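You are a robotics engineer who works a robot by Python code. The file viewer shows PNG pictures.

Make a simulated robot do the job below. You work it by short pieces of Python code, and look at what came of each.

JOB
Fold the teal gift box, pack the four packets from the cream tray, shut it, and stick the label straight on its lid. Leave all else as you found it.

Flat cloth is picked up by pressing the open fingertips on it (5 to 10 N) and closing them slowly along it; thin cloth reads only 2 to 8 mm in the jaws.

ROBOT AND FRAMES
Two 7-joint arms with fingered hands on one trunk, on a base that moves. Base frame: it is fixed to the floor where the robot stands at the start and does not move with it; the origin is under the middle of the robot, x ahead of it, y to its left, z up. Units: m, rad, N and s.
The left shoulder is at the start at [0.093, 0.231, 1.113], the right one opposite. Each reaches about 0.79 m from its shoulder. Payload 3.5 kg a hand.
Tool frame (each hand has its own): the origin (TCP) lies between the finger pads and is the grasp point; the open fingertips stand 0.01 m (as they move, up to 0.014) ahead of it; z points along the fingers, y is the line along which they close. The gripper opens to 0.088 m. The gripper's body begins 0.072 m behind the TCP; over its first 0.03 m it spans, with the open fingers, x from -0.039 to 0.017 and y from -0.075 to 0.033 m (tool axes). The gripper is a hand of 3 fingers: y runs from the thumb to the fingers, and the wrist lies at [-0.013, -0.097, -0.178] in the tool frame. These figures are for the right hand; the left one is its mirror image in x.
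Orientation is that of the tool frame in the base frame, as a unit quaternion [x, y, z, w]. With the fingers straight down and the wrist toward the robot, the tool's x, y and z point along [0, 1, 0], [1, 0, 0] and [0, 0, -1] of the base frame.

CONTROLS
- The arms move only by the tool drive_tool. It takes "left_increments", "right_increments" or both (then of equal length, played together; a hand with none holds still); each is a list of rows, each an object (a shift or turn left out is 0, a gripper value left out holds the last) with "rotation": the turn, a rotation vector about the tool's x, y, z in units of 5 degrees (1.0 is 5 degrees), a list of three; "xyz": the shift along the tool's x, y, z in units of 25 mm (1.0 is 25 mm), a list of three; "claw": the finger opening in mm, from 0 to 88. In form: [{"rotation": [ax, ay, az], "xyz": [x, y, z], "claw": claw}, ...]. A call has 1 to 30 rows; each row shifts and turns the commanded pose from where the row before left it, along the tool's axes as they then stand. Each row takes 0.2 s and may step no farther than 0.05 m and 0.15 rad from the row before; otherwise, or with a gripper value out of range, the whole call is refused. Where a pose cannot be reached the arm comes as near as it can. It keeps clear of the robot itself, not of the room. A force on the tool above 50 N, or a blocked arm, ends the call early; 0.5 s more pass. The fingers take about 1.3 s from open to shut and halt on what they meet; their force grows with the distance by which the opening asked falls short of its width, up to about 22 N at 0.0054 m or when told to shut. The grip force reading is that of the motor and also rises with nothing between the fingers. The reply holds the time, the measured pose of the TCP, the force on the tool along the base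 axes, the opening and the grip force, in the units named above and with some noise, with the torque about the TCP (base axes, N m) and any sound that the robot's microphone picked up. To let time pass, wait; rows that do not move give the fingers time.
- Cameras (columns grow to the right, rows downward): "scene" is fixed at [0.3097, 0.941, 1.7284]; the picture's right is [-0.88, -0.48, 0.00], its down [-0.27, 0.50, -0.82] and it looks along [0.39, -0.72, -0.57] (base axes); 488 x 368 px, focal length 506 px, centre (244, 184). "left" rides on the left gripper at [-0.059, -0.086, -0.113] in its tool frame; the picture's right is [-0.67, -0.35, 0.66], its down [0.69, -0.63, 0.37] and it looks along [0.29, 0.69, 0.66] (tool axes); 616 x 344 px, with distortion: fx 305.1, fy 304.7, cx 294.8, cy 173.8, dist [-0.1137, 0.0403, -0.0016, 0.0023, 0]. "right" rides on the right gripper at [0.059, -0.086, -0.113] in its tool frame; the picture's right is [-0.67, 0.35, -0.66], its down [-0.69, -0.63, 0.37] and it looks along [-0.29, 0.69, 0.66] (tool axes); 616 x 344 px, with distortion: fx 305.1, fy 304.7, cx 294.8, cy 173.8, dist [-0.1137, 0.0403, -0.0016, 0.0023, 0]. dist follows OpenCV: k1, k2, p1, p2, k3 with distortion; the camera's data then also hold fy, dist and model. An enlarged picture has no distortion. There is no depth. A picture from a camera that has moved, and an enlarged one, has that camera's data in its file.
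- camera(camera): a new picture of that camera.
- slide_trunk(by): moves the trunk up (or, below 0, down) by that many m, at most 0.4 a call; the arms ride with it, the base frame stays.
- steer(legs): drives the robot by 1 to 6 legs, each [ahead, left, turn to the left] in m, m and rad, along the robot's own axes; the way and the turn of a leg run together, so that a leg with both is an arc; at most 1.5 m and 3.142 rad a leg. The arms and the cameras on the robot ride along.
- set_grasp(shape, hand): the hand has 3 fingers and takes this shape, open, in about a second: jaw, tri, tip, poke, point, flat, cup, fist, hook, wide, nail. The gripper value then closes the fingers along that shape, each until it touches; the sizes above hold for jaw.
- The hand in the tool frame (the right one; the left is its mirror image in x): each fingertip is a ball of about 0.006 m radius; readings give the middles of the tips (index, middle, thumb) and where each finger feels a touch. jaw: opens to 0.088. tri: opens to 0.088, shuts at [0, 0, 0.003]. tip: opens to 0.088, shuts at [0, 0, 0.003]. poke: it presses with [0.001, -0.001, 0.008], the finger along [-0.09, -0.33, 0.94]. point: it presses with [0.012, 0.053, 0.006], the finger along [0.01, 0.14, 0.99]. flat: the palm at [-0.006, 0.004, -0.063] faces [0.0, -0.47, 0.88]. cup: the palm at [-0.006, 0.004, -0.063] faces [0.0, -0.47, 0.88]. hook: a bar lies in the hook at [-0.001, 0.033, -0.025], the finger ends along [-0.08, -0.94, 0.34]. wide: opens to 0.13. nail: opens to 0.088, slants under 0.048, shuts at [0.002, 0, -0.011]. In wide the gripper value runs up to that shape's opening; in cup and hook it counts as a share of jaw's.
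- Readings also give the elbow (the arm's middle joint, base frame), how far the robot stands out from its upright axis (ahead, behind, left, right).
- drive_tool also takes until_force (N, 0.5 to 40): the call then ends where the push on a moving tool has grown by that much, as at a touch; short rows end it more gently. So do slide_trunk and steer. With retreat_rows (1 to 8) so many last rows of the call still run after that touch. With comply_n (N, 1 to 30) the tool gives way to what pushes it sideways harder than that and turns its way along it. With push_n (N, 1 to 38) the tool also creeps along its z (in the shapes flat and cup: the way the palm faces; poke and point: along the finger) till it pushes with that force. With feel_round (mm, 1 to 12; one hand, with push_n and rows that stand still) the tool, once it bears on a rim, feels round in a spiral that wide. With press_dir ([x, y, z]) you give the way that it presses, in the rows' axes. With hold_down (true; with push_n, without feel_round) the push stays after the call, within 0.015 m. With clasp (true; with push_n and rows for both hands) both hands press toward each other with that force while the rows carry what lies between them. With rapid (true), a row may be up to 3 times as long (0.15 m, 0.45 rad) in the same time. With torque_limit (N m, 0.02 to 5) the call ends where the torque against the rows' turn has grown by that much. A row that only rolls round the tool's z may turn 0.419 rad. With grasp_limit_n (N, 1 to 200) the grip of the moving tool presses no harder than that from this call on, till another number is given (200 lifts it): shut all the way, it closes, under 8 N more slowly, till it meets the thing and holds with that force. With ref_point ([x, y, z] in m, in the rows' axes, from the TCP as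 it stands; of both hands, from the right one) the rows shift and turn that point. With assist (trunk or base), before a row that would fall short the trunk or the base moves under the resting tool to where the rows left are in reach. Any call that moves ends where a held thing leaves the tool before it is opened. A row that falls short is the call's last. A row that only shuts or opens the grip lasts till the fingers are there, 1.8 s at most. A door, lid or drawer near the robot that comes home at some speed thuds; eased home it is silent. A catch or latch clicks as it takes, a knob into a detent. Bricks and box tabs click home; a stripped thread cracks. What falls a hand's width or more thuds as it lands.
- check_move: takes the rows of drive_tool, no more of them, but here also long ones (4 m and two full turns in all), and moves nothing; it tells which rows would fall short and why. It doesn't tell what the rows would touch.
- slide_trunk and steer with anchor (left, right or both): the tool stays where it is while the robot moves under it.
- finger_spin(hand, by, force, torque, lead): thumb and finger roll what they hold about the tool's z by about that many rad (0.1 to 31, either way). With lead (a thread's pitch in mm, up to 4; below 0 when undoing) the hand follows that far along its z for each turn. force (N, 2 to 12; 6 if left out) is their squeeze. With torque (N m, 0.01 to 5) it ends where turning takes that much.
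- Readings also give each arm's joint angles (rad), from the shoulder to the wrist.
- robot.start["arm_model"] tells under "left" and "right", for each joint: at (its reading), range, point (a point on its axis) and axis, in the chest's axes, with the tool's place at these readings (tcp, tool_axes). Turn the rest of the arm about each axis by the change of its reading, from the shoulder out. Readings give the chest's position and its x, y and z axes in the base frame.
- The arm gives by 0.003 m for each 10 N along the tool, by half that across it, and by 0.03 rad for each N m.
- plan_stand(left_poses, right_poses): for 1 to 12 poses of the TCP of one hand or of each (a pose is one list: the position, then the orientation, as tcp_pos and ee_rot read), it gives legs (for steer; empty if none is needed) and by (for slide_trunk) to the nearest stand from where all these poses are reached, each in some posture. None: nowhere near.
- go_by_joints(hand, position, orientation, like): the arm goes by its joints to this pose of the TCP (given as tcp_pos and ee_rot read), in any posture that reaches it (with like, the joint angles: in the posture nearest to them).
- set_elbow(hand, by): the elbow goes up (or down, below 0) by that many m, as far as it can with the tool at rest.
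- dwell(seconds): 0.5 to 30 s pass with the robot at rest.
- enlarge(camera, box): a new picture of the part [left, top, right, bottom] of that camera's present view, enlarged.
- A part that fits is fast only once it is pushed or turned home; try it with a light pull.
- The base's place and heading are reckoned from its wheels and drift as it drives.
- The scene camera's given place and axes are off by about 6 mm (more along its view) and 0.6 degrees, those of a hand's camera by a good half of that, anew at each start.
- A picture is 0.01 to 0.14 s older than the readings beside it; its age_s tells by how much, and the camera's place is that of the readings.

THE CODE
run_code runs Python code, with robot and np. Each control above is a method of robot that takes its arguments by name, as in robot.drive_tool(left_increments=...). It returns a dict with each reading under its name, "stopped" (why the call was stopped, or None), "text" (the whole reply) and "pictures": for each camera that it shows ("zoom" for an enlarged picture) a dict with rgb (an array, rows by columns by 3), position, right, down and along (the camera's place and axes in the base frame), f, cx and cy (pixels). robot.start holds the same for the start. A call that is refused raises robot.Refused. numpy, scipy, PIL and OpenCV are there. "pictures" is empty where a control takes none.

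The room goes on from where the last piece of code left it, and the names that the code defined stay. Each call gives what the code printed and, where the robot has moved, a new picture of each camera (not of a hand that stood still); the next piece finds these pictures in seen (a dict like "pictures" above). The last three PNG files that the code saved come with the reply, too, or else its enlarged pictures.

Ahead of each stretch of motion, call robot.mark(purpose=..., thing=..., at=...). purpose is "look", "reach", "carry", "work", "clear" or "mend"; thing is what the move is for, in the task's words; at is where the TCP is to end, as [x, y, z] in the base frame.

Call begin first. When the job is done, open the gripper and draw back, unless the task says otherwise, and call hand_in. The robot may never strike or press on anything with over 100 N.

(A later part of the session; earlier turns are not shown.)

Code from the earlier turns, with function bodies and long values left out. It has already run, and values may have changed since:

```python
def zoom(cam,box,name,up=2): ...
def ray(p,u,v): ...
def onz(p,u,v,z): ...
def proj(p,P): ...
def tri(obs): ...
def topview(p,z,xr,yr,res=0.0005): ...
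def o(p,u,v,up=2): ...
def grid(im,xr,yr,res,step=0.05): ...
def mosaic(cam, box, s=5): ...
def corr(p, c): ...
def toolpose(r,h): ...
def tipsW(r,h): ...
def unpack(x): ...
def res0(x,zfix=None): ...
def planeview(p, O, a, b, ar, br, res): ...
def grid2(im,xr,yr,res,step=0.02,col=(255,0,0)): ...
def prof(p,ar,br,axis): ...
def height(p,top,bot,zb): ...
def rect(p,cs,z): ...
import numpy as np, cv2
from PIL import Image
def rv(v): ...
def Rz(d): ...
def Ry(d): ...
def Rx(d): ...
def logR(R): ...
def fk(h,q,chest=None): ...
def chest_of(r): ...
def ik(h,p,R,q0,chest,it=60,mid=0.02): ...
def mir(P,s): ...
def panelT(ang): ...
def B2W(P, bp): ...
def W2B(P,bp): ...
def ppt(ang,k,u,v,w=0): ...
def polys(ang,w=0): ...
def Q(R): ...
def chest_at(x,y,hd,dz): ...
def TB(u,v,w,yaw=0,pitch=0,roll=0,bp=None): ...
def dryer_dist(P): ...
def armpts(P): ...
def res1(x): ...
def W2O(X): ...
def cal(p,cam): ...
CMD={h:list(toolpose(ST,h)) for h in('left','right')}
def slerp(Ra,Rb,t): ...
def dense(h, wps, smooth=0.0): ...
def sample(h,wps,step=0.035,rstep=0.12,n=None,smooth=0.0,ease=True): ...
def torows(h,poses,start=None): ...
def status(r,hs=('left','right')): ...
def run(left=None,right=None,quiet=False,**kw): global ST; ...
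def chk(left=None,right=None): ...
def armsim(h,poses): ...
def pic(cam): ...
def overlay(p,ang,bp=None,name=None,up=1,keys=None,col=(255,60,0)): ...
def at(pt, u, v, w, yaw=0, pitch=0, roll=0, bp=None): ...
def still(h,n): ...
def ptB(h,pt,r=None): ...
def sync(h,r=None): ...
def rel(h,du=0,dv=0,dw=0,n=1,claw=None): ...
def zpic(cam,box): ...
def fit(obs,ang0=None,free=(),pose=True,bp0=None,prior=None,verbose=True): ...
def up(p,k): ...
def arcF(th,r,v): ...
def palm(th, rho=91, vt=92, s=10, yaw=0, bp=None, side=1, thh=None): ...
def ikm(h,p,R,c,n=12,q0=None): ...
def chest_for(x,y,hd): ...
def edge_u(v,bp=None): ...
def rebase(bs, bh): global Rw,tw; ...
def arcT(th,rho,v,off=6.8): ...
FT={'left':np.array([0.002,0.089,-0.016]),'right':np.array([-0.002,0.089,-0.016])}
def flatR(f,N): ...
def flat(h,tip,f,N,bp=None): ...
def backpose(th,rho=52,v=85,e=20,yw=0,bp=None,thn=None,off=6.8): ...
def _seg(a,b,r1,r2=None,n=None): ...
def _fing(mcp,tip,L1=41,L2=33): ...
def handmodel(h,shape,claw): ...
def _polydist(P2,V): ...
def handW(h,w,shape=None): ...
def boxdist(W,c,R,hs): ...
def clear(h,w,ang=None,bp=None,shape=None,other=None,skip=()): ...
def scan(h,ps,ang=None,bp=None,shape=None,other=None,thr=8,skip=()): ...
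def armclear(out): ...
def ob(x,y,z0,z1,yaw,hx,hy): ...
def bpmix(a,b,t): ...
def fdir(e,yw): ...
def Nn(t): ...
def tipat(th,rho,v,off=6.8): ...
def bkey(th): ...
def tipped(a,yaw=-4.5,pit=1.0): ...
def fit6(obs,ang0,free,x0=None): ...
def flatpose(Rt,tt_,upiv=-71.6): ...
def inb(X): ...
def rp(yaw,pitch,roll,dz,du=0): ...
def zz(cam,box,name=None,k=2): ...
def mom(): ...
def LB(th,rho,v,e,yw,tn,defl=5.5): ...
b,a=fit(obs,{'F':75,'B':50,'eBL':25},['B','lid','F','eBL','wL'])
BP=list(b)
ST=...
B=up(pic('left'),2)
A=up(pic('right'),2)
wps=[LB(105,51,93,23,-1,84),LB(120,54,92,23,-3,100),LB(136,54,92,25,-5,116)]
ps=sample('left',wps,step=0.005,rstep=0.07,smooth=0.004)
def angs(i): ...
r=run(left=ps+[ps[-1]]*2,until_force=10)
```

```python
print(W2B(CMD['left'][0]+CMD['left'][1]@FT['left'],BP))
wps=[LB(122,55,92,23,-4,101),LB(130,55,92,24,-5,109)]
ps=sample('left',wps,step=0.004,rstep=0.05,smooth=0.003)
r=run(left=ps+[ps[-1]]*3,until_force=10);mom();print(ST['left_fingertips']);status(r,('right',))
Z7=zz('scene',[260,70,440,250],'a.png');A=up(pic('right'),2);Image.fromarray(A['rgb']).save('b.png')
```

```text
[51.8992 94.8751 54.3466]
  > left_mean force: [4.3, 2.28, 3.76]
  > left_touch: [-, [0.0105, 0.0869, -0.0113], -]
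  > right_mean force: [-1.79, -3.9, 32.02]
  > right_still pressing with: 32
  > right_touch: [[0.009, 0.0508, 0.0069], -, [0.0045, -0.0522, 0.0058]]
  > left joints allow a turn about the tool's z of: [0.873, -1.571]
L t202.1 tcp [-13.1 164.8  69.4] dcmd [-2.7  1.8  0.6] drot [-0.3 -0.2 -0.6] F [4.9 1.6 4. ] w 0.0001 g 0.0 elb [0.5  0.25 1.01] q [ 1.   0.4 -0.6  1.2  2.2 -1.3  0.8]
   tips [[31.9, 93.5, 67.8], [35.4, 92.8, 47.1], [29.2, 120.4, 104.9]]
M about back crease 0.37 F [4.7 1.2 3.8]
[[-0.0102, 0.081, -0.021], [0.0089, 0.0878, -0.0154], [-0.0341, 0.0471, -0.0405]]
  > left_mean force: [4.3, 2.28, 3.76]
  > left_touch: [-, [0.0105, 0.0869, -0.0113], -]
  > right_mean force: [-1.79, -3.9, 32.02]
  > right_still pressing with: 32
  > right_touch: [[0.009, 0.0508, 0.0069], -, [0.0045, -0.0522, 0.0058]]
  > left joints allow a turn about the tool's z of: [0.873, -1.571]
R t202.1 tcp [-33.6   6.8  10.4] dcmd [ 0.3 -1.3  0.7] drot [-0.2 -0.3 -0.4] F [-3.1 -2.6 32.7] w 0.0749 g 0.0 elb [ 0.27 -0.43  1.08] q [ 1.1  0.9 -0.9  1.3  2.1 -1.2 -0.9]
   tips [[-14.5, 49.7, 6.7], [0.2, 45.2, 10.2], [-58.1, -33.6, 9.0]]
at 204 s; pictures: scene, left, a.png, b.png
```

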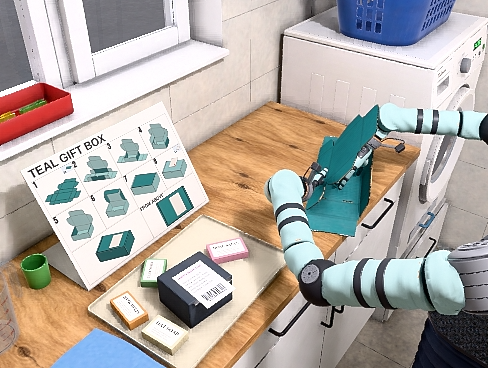

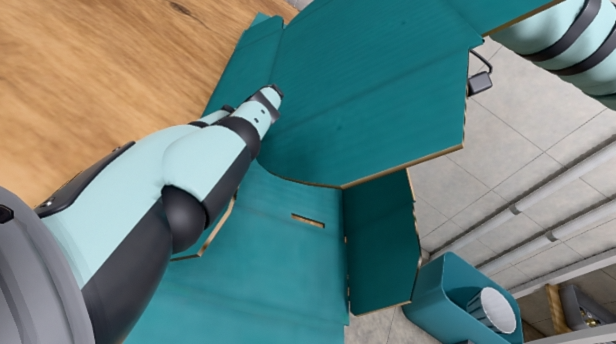

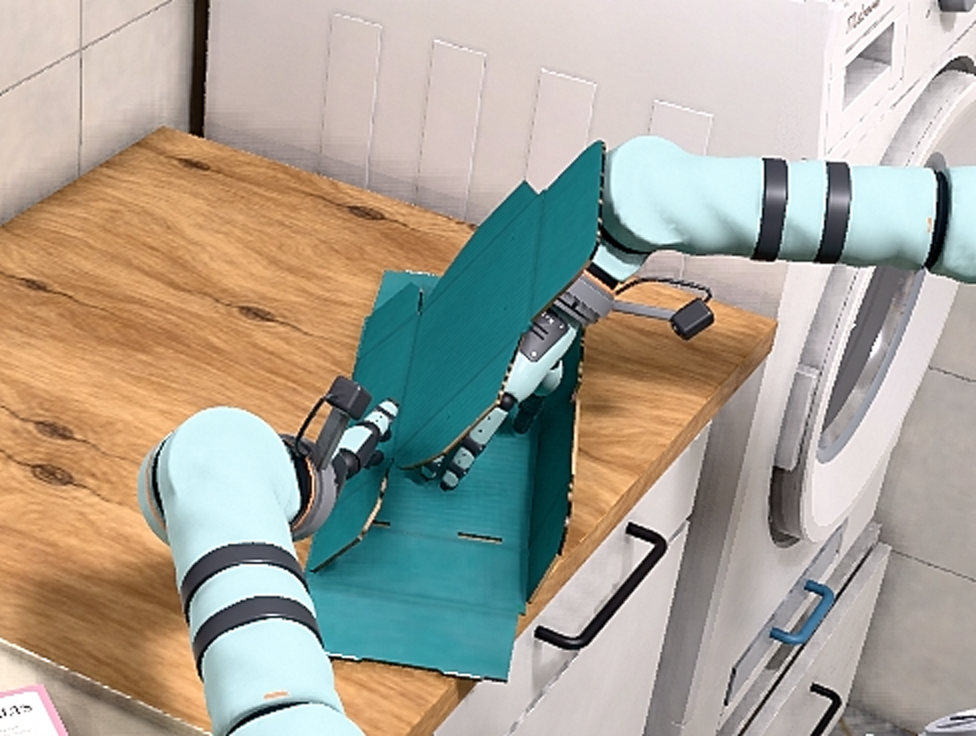

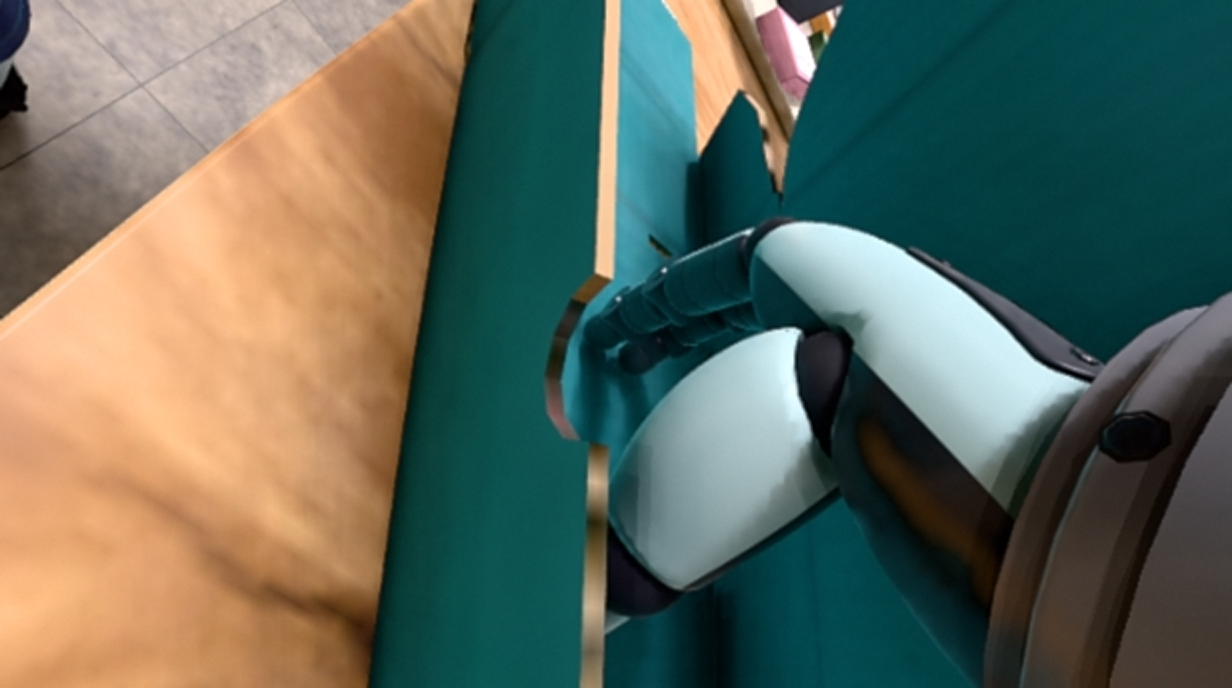

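```python
B=up(cal(seen['left'],'left'),2)
obs=[(Z7,'base',(-38,102.3,0),480,538),(Z7,'iR',(66,-250,0),385,270),(Z7,'iL',(-66,250,0),508,681),(Z7,'B',(122,-173,0),410,283),(Z7,'lid',(253,-157,0),526,181),(Z7,'oL',(-73,177.4,0),525,616),
(A,'F',(-140,11,0),604,277),(A,'F',(-140,-11,0),597,447),(A,'base',(25,102.3,0),650,236),(A,'iL',(66,250,0),691,46),(A,'eBL',(122,173,0),742,91),(A,'B',(140.2,97.2,0),782,203),
(B,'base',(-38,102.3,0),617,441),(B,'wL',(253,157,0),926,294),(B,'B',(122,-173,0),564,32),(B,'eBL',(122,173,0),401,511)]
b,a=fit(obs,{'F':74,'B':131,'eBL':3,'lid':-8},['B','lid','F','eBL'])
overlay(B,a,b,'b.png');overlay(Z7,a,b,'a.png')
```

```text
pose [ 0.6458 -0.2888 14.3258  0.8806] d [-1.9  1.5  0.9] ang {'F': 73.3, 'B': 130.4, 'eBL': -0.1, 'lid': -6.3} res [-0.1  1.1  0.1  4.  -0.4  1.5  2.5  0.2  0.3 -0.7  0.2 -1.2  0.1 -0.2  0.2 -0.9 -1.1  2.2 -2.2  1.3 -0.1 -0.3 -0.9  3.4  0.5  1.4  1.9 -0.3 -4.6  0.4  0.1
 -0.4]
at 204 s; pictures: b.png, a.png
```

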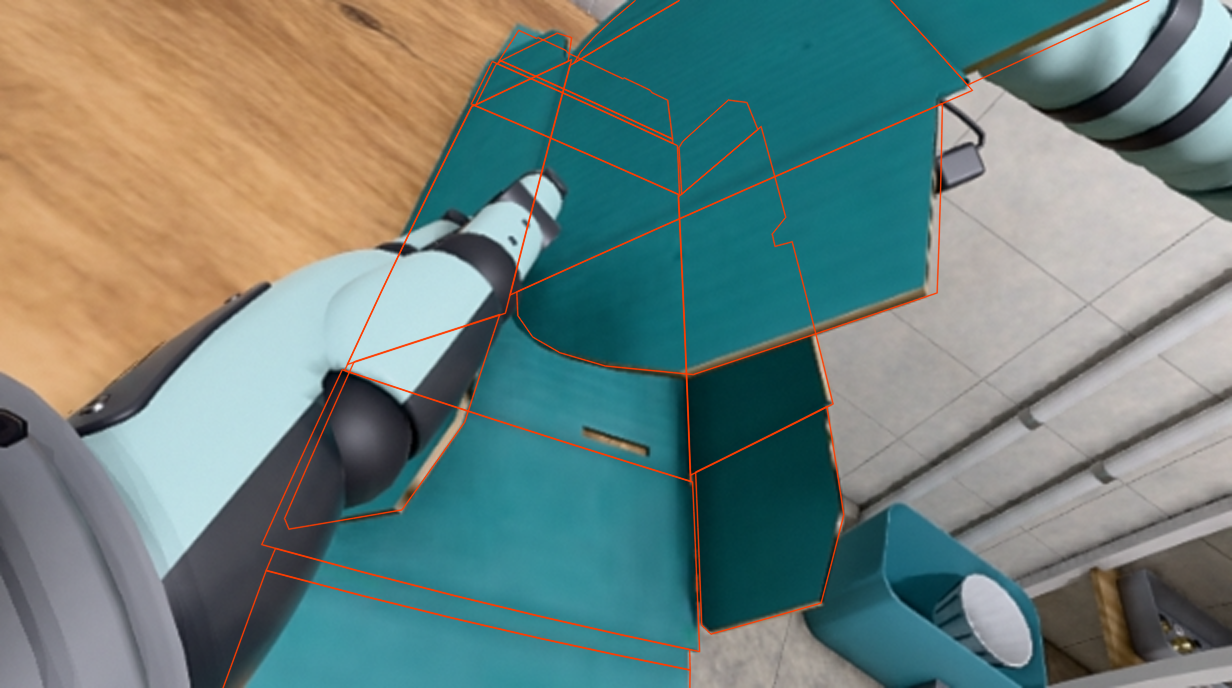

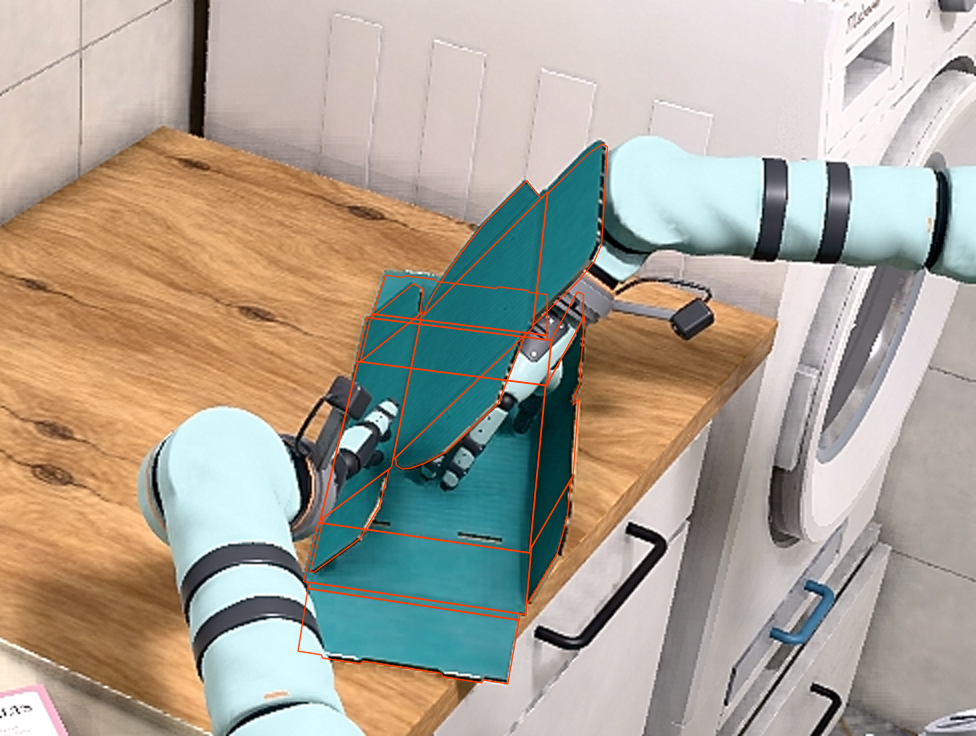

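```python
BP=list(b);ANG=dict(a);sync('left')
print(W2B(CMD['left'][0]+CMD['left'][1]@FT['left'],BP))
ps=sample('left',[LB(138,55,92,25,-6,116)],step=0.003,rstep=0.05)
r=run(left=ps+[ps[-1]]*3,until_force=7);mom()
Z7=zz('scene',[260,70,440,250],'c.png')
sync('left')
wps=[LB(122,55,92,23,-4,101),LB(100,52,94,23,-2,84),LB(82,48,100,23,-3,76),LB(64,40,130,24,-5,74),LB(52,34,158,25,-6,74)]
ps=sample('left',wps,step=0.014,rstep=0.1,smooth=0.008)
scan('left',ps[-8:],{'F':74,'B':72,'lid':-5,'eBL':10},shape='flat',other=handW('right',CMD['right']+[88],'jaw'),thr=8)
armclear(armsim('left',ps));chk(left=ps)
```

```text
[35.749  91.7634 46.3845]
  > left_mean force: [5.51, 1.62, 5.78]
  > left_touch: [-, [0.0098, 0.0897, -0.0145], -]
  > right_mean force: [-2.95, -3.11, 32.34]
  > right_still pressing with: 32
  > right_touch: [[0.0086, 0.0515, 0.0065], -, [0.0033, -0.0518, 0.006]]
  > left joints allow a turn about the tool's z of: [1.047, -1.745]
L t208.1 tcp [-12.4 164.7  62.4] dcmd [ 1.7 -1.3  2.7] drot [-0.3 -0.3  0.5] F [ 4.8 -0.3  7. ] w 0.0001 g 0.0 elb [0.5  0.25 1.01] q [ 1.   0.5 -0.7  1.2  2.1 -1.3  0.8]
   tips [[29.6, 91.6, 64.5], [38.3, 89.6, 44.9], [24.3, 118.3, 101.4]]
M about back crease 0.45 F [5.7 0.2 5.8]
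left near: middle-eBL -7@1, index-eBL -7@3, thumb-wL -6@3, index-wL -5@1, middle-B -2@2, index-B -0@2, index-lid 6@2
left max err 0.000 end q [ 0.9  0.5 -0.4  1.1  2.3 -1.5  1.1] elbow [0.48 0.28 0.98] dryer 0.677
  arm clearance {'counter': (47, 12), 'tray': (34, 12), 'disp': (59, 12), 'pink': (31, 12)}
13 rows; every row is in reach
left fingertips at the last pose, as now bent (base frame): [[0.705, -0.114, 0.915], [0.698, -0.115, 0.895], [0.71, -0.088, 0.953]]
at 210 s; pictures: scene, left, c.png
```

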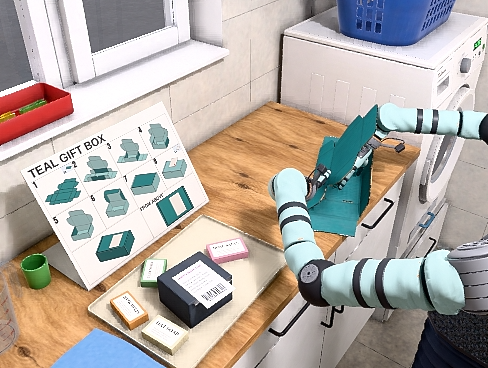

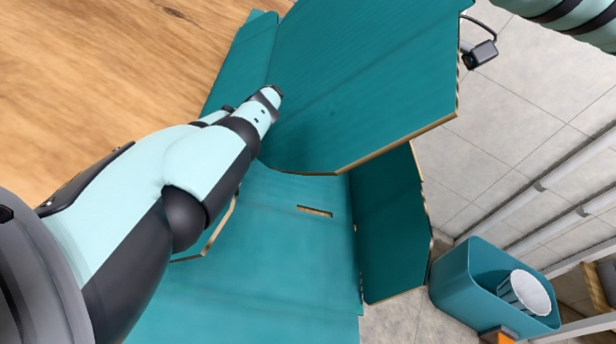

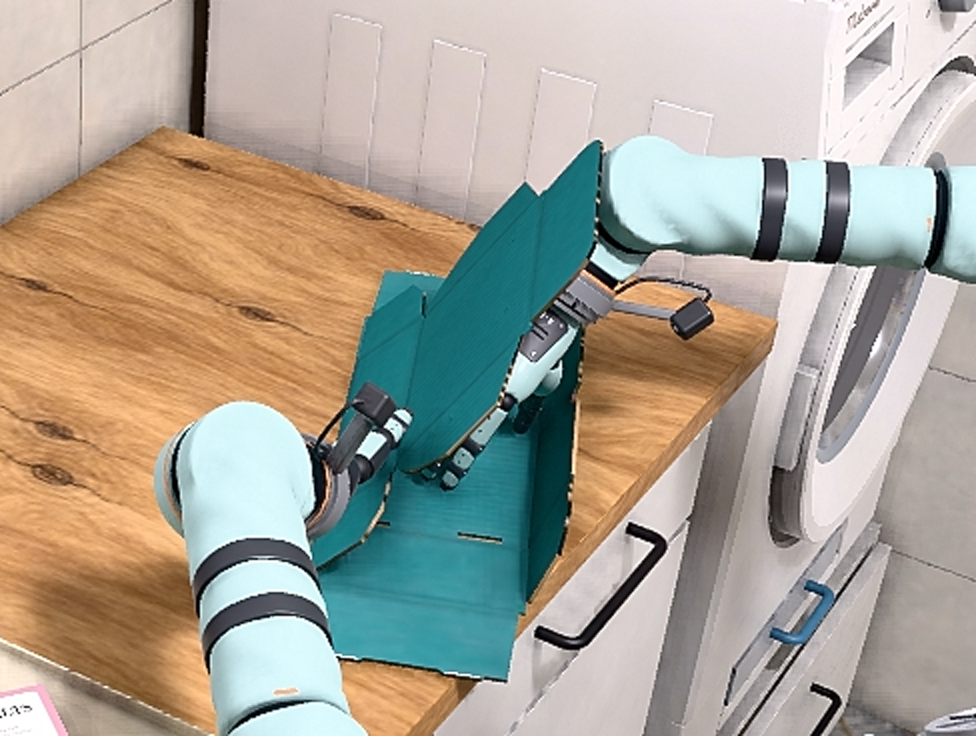

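```python
ps=sample('left',[LB(141,55,91,25,-6,117)],step=0.003,rstep=0.05)
r=run(left=ps+[ps[-1]]*2,until_force=6);mom()
sync('left')
wps=[LB(122,55,92,23,-4,101),LB(100,52,94,23,-2,84),LB(80,48,100,23,-3,74),LB(60,42,130,24,-5,72),LB(50,38,158,25,-6,72)]
ps=sample('left',wps,step=0.014,rstep=0.1,smooth=0.008)
robot.mark(purpose='reach',thing='left back ear of the teal gift box',at=[float(x) for x in wps[-1][0]])
r=run(left=ps)
Z7=zz('scene',[240,70,440,250],'a.png');A=up(pic('right'),2);overlay(A,{'F':73,'B':75,'eBL':10},BP,'b.png')
```

```text
> left_mean force: [7.45, 2.48, 9.72]
  > left_touch: [-, [0.0082, 0.0899, -0.0153], -]
  > right_mean force: [-2.95, -2.84, 32.1]
  > right_still pressing with: 32
  > right_touch: [[0.0086, 0.0505, 0.007], -, [0.0048, -0.0518, 0.0059]]
  > left joints allow a turn about the tool's z of: [0.873, -1.745]
L t213.8 tcp [-15.2 165.7  58.2] dcmd [0.7 0.3 1.3] drot [-0.3 -0.3  0. ] F [ 8.2  0.7 10. ] w 0.0001 g 0.1 elb [0.5  0.25 1.01] q [ 1.   0.5 -0.7  1.2  2.1 -1.3  0.7]
   tips [[25.6, 91.9, 61.1], [34.5, 88.8, 42.5], [20.1, 118.8, 97.9]]
M about back crease 0.67 F [7.8 0.6 9.7]
  > right_still pressing with: 32
  > right_touch: [[0.0087, 0.0508, 0.0067], -, [0.0046, -0.0527, 0.0063]]
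  > left joints allow a turn about the tool's z of: [1.047, -1.047]
L t218.1 tcp [ 54.5 213.5  71.2] dcmd [-1.  -1.1 -7.7] drot [ 1.   1.7 -1. ] F [ 0.2 -0.4  0.3] w 0.0001 g 0.0 elb [0.49 0.28 0.99] q [ 0.9  0.5 -0.5  1.   2.5 -1.4  1.1]
   tips [[103.7, 155.6, 34.7], [93.8, 156.5, 15.4], [116.6, 179.4, 71.7]]
at 220 s; pictures: scene, left, a.png, b.png
```

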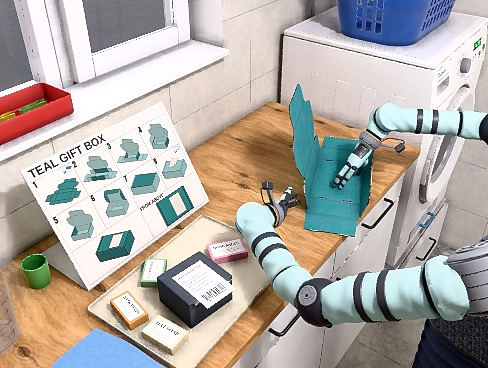

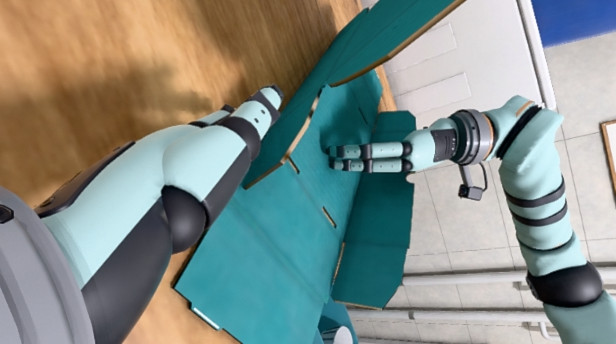

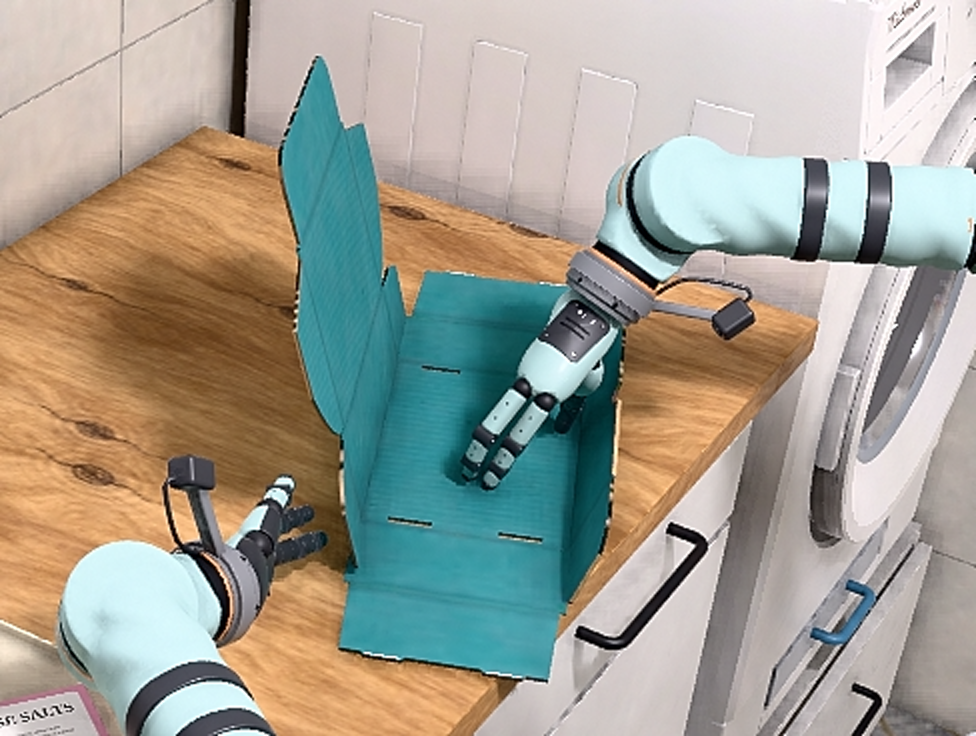

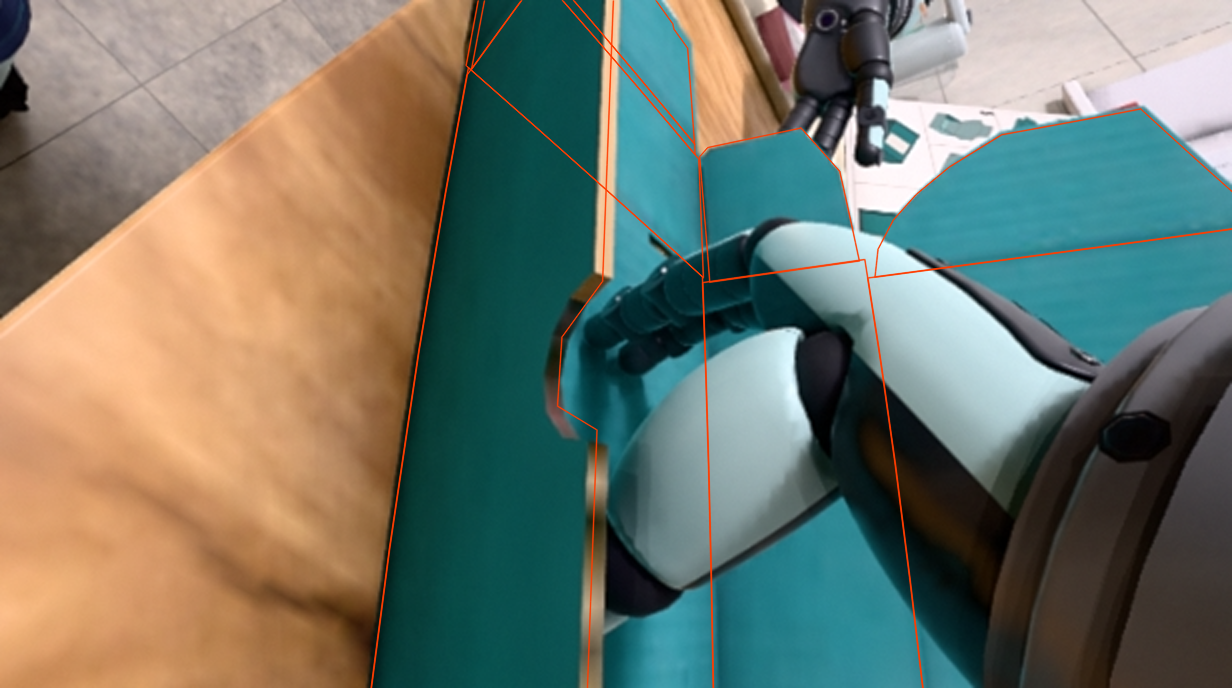

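```python
ANG={'F':73,'B':75,'eBL':8}
sync('left')
FM=np.array([0.0089,0.0895,-0.0168])   # flat middle tip as it really stands (left hand)
def flatp(h,tip,f,N,bp=None):
    bp=bp or BP;R=Rz(bp[2])@flatR(f,N);return B2W(tip,bp)-R@(FM*[1 if h=='left' else -1,1,1]),R
def earpt(s,fb,th,a,rho,r,off=6.8):
    t=np.radians(th);a=np.radians(a);e=np.array([fb*np.cos(t),0,np.sin(t)]);N=np.array([-fb*np.sin(t),0,np.cos(t)]);V=np.array([0,s,0.])
    return np.array([fb*71.6,s*105.7,0])+rho*e+r*(np.cos(a)*V+np.sin(a)*N)+off*(np.sin(a)*V-np.cos(a)*N)
AS=[5,25,45,65,85,105,126]
wps=[flatp('left',earpt(1,1,np.interp(a_,[5,30,90,126],[77,83,76,69]),a_,21,50),fdir(24,np.interp(a_,[0,70],[-8,0])),Nn(78)) for a_ in AS]
print([W2B(w[0]+w[1]@FM,BP).round(0).tolist() for w in wps])
ps=sample('left',wps,step=0.010,rstep=0.1,smooth=0.005)
scan('left',ps,{'F':73,'B':78},shape='flat',other=handW('right',CMD['right']+[88],'jaw'),thr=10,skip=('eBL',))
armclear(armsim('left',ps));chk(left=ps)
robot.mark(purpose='work',thing='left back ear of the teal gift box',at=[float(x) for x in wps[-1][0]])
r=run(left=ps+[ps[-1]]*2);print(ST['left_fingertips'])
Z7=zz('scene',[275,140,395,250],'a.png');A=up(pic('right'),2);overlay(A,{'F':73,'B':70,'eBL':125},BP,'b.png')
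```

```text
[[79.0, 156.0, 20.0], [60.0, 154.0, 23.0], [45.0, 146.0, 25.0], [34.0, 133.0, 29.0], [29.0, 117.0, 32.0], [30.0, 99.0, 35.0], [38.0, 82.0, 36.0]]
left near: none
left max err 0.000 end q [ 0.9  0.3 -0.5  1.3  2.  -1.2  1.2] elbow [0.47 0.24 0.96] dryer 0.678
  arm clearance {'counter': (42, 6), 'tray': (31, 0), 'disp': (56, 0), 'pink': (26, 0)}
15 rows; every row is in reach
left fingertips at the last pose, as now bent (base frame): [[0.665, -0.199, 0.937], [0.66, -0.201, 0.916], [0.664, -0.172, 0.974]]
  > left_mean force: [-0.24, 0.47, 0.23]
  > left_touch: [-, [0.0061, 0.0951, -0.0153], -]
  > right_mean force: [-3.01, -2.56, 31.97]
  > right_still pressing with: 32
  > right_touch: [[0.0076, 0.051, 0.0072], -, [0.004, -0.0512, 0.0062]]
  > left joints allow a turn about the tool's z of: [1.396, -1.396]
L t226.3 tcp [-16.4 138.6  81.7] dcmd [ 0.1 -0.2 -0.7] drot [ 0.2 -0.3  0.1] F [-0.9  0.3  0.6] w 0.0001 g 0.1 elb [0.48 0.25 0.97] q [ 0.9  0.4 -0.6  1.3  2.1 -1.1  1.1]
   tips [[40.2, 82.6, 54.7], [37.2, 81.9, 34.6], [46.9, 108.9, 93.3]]
[[-0.0088, 0.0812, -0.0199], [0.0095, 0.0891, -0.0161], [-0.0341, 0.0471, -0.0405]]
at 228 s; pictures: scene, left, a.png, b.png
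```

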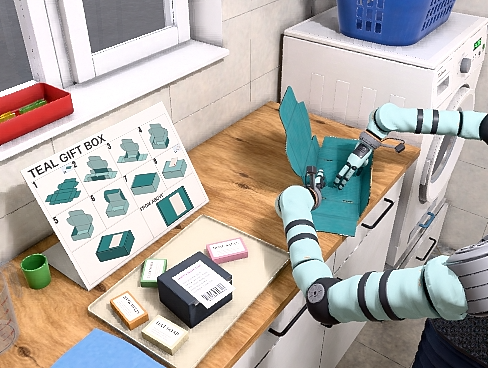

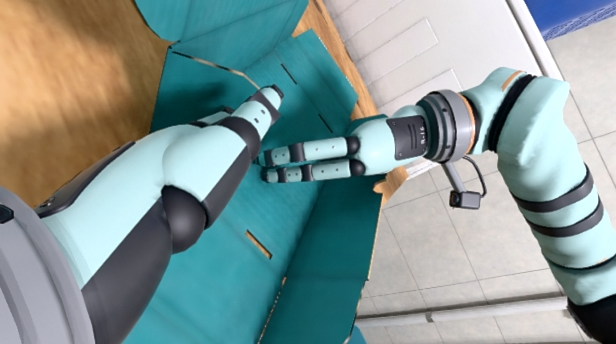

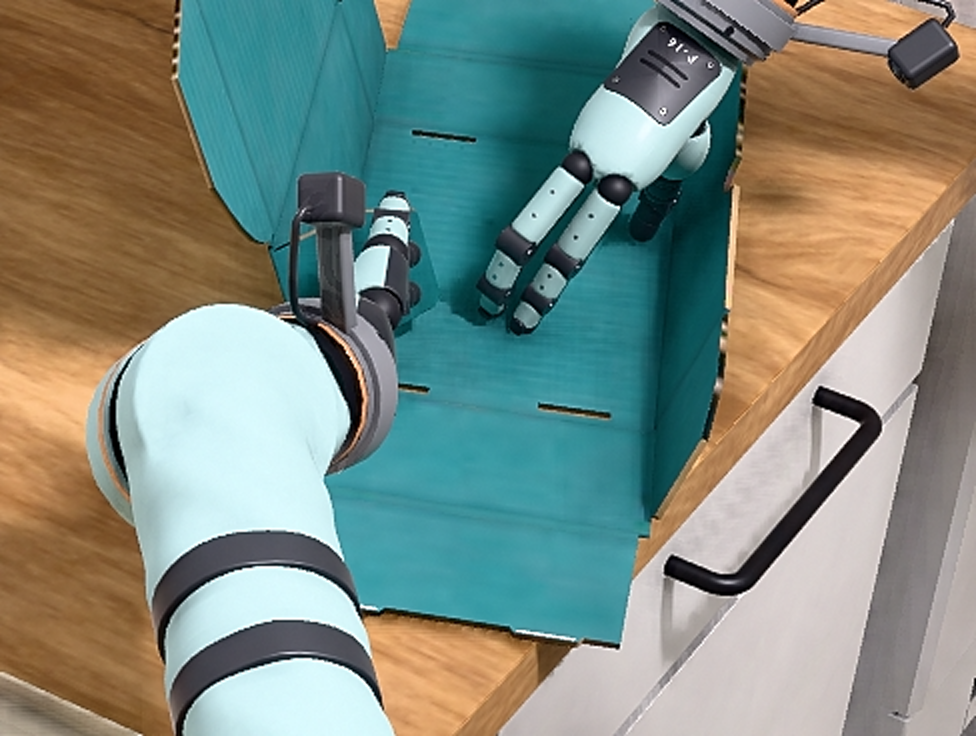

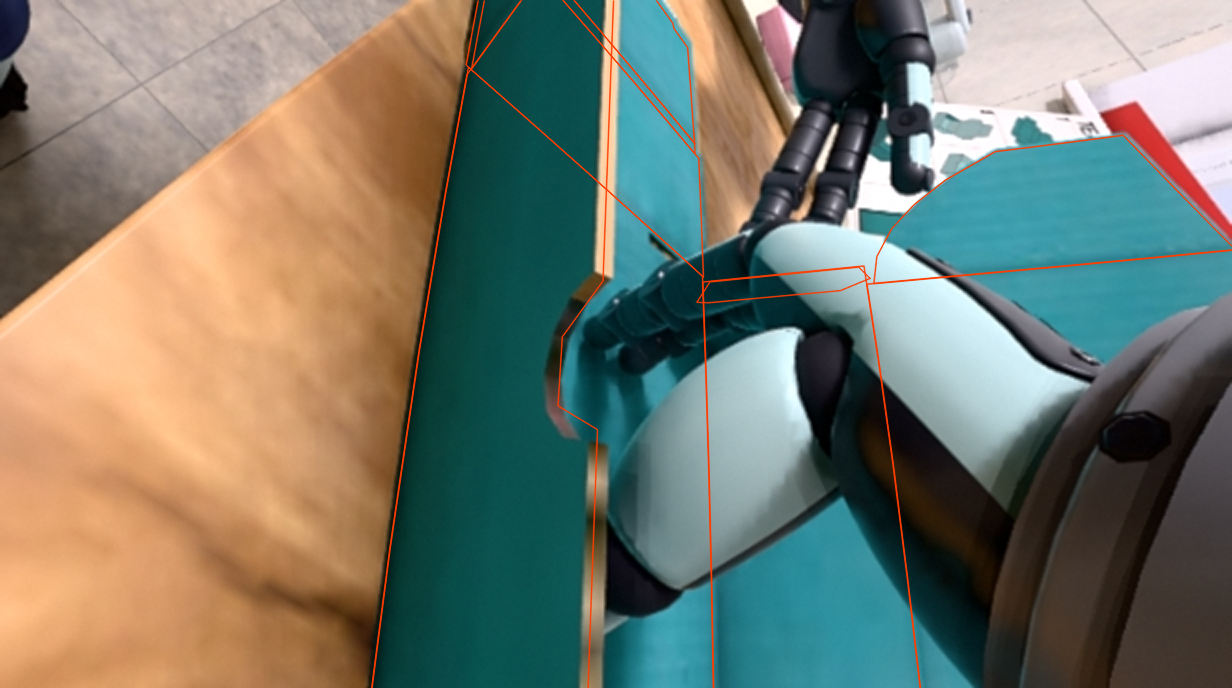

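```python
f24=lambda yw:fdir(24,yw)
start=flatp('left',earpt(1,-1,73,-4,21,50),f24(8),Nn(104))
wps=[flatp('left',[27,112,34],f24(0),Nn(80)),flatp('left',[18,165,34],f24(2),Nn(86)),flatp('left',[-45,200,32],f24(6),Nn(98)),flatp('left',[-96,196,27],f24(8),Nn(104)),flatp('left',[-94,158,21],f24(8),Nn(104))]
ps=sample('left',wps,step=0.025,rstep=0.1,smooth=0.015)
print(W2B(start[0]+start[1]@FM,BP))
scan('left',ps[4:],{'F':73,'B':75,'eBL':66},shape='flat',other=handW('right',CMD['right']+[88],'jaw'),thr=12)
armclear(armsim('left',ps));chk(left=ps)
robot.mark(purpose='reach',thing='left front ear of the teal gift box',at=[float(x) for x in wps[-1][0]])
r=run(left=ps)
Z7=zz('scene',[275,140,395,250],'a.png');B=up(cal(r['pictures']['left'],'left') if r['pictures'] else pic('left'),2);overlay(B,{'F':73,'B':75,'eBL':66},BP,'b.png')
```

```text
[-87.5623 155.1039  17.0794]
left near: index-eFL 2@7, middle-eFL 10@7
left max err 0.000 end q [ 0.6  0.6 -0.8  2.   1.3 -1.   1.5] elbow [0.43 0.33 0.93] dryer 0.687
  arm clearance {'counter': (53, 1), 'tray': (48, 0)}
12 rows; every row is in reach
left fingertips at the last pose, as now bent (base frame): [[0.51, -0.16, 0.92], [0.515, -0.159, 0.9], [0.495, -0.138, 0.959]]
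  > right_still pressing with: 32
  > right_touch: [[0.0081, 0.0505, 0.0065], -, [0.0037, -0.0518, 0.006]]
  > left joints allow a turn about the tool's z of: [2.269, -2.094]
L t233.3 tcp [-160.4  217.2   42.1] dcmd [-0.4 -0.1 -1.3] drot [-0.1 -0.3 -0.1] F [-0.2  0.3  0. ] w 0.0001 g 0.0 elb [0.44 0.33 0.94] q [ 0.7  0.6 -0.8  2.1  1.3 -1.   1.5]
   tips [[-100.6, 158.1, 38.9], [-98.0, 158.1, 19.5], [-109.2, 183.5, 77.7]]
at 235 s; pictures: scene, left, a.png, b.png
```

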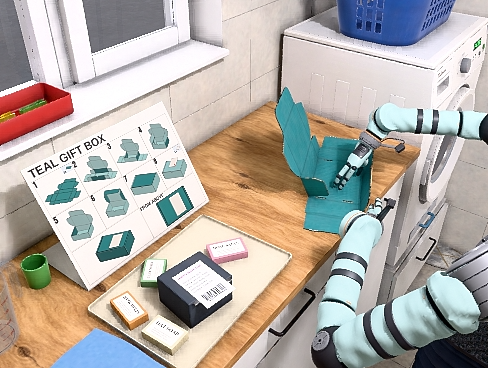

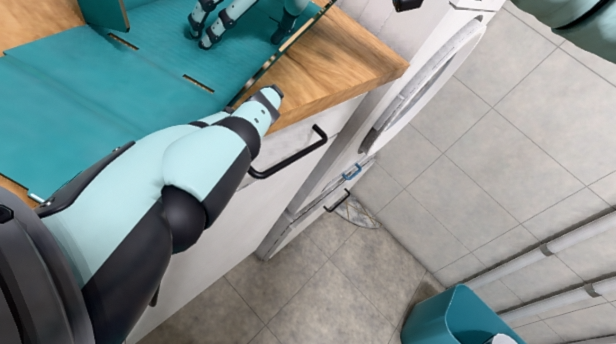

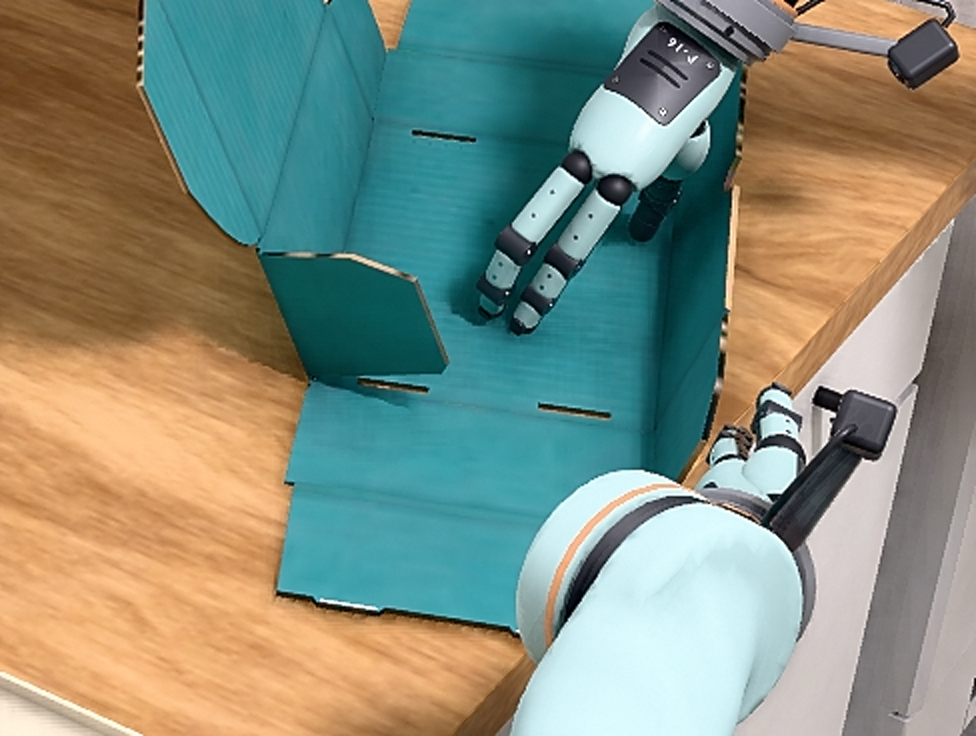

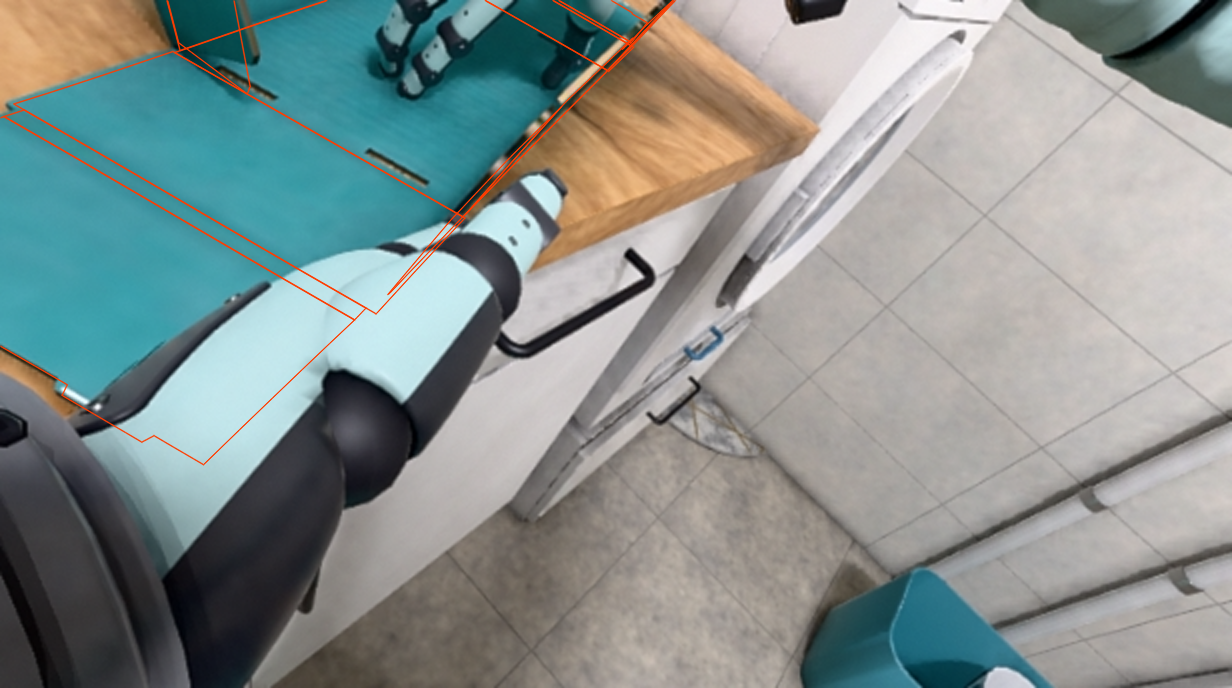

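```python
A=up(pic('right'),2)
obs=[(Z7,'base',(38,102.3,0),393,386),(Z7,'base',(-38,102.3,0),574,411),(Z7,'base',(38,-102.3,0),444,136),(Z7,'iL',(66,250,0),277,596),(Z7,'B',(140.2,106,0),257,250),(Z7,'eBL',(122,173,0),415,279),(Z7,'eBL',(135.5,148,0),352,256),(Z7,'eBL',(76,172,0),447,372),(Z7,'lid',(253,157,0),139,82),(Z7,'lid',(203,157,0),186,194),(B,'base',(-38,102.3,0),397,167),(B,'base',(38,102.3,0),247,82),(B,'eBL',(76,172,0),257,63)]
b,a=fit(obs,{'F':73,'B':68,'eBL':80},['B','lid','eBL'])
overlay(A,a,b,'b.png')
```

```text
pose [ 0.6471 -0.2891 14.3939  0.8806] d [ 1.3 -0.3  0.1] ang {'F': 73.0, 'B': 67.0, 'eBL': 72.4, 'lid': -0.7} res [-0.7  0.7 -0.5  1.  -0.8  0.9 -0.8 -0.3  0.4 -0.2 -0.4  0.9 -0.8 -0.1 -0.3  0.   0.3  1.1 -0.5 -1.4  1.3  0.6  1.3  0.5  1.2  0. ]
at 237 s; pictures: b.png
```

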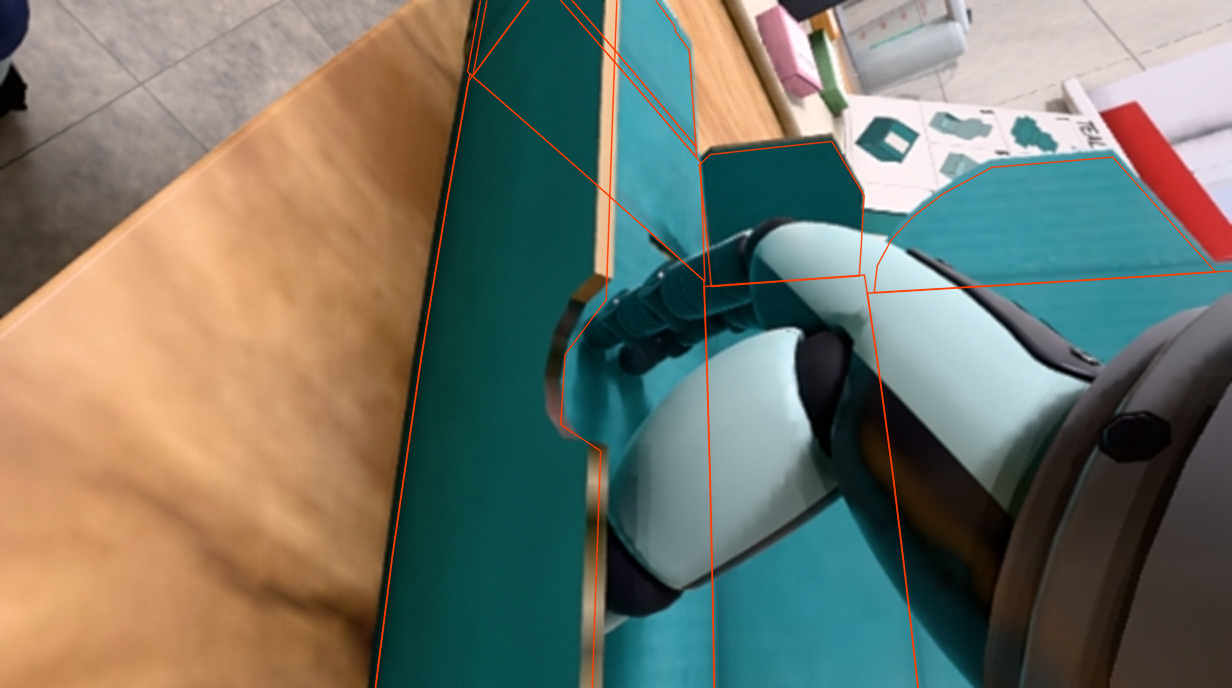

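```python
BP=[0.6466,-0.2888,14.37,BP[3]];ANG={'F':73,'B':67,'eBL':70}
AS=[2,25,45,65,85,105,126]
wps=[flatp('left',earpt(1,-1,np.interp(a_,[2,30,90,126],[73,76,73,69]),a_,23,50),fdir(24,np.interp(a_,[0,70],[8,0])),Nn(104)) for a_ in AS]
print([W2B(w[0]+w[1]@FM,BP).round(0).tolist() for w in wps])
ps=sample('left',wps,step=0.011,rstep=0.1,smooth=0.005)
scan('left',ps,{'F':73,'B':67,'eBL':70},shape='flat',other=handW('right',CMD['right']+[88],'jaw'),thr=10,skip=('eFL',))
scan('right',[CMD['right']+[88]],{'F':70,'B':67,'eFL':126},shape='jaw',thr=12,skip=('base','counter'))
armclear(armsim('left',ps));chk(left=ps)
robot.mark(purpose='work',thing='left front ear of the teal gift box',at=[float(x) for x in wps[-1][0]])
r=run(left=ps+[ps[-1]]*2);print(ST['left_fingertips'])
Z7=zz('scene',[275,140,395,250],'a.png');A=up(pic('right'),2);overlay(A,{'F':71,'B':67,'eBL':70,'eFL':125},BP,'b.png')
```

```text
[[-83.0, 156.0, 21.0], [-63.0, 154.0, 26.0], [-48.0, 146.0, 30.0], [-37.0, 133.0, 34.0], [-31.0, 117.0, 36.0], [-32.0, 99.0, 38.0], [-38.0, 82.0, 37.0]]
left near: none
right near: index-eFL 4@0, thumb-F 8@0
left max err 0.000 end q [ 0.9  0.5 -0.8  1.6  1.8 -1.   1.1] elbow [0.48 0.27 0.98] dryer 0.639
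  arm clearance {}
13 rows; every row is in reach
left fingertips at the last pose, as now bent (base frame): [[0.584, -0.22, 0.937], [0.587, -0.22, 0.917], [0.574, -0.195, 0.976]]
  > left_mean force: [0.36, 0.63, 0.2]
  > left_touch: [-, [0.007, 0.0924, -0.0132], -]
  > right_mean force: [-3.25, -2.09, 32.19]
  > right_still pressing with: 32
  > right_touch: [[0.0072, 0.0524, 0.0072], -, [0.0041, -0.0501, 0.006]]
  > left joints allow a turn about the tool's z of: [1.571, -1.92]
L t243.0 tcp [-94.8 146.6  61.6] dcmd [ 1.  -1.8 -1.2] drot [-0.  -0.4  0. ] F [-0.1  1.7  0. ] w 0.0001 g 0.2 elb [0.48 0.27 0.98] q [ 0.9  0.5 -0.8  1.6  1.8 -1.   1.1]
   tips [[-41.0, 80.7, 57.9], [-36.5, 79.9, 37.0], [-46.1, 107.4, 94.9]]
[[-0.0105, 0.0817, -0.0216], [0.0088, 0.0898, -0.0174], [-0.0341, 0.0471, -0.0405]]
at 245 s; pictures: scene, left, a.png, b.png
```

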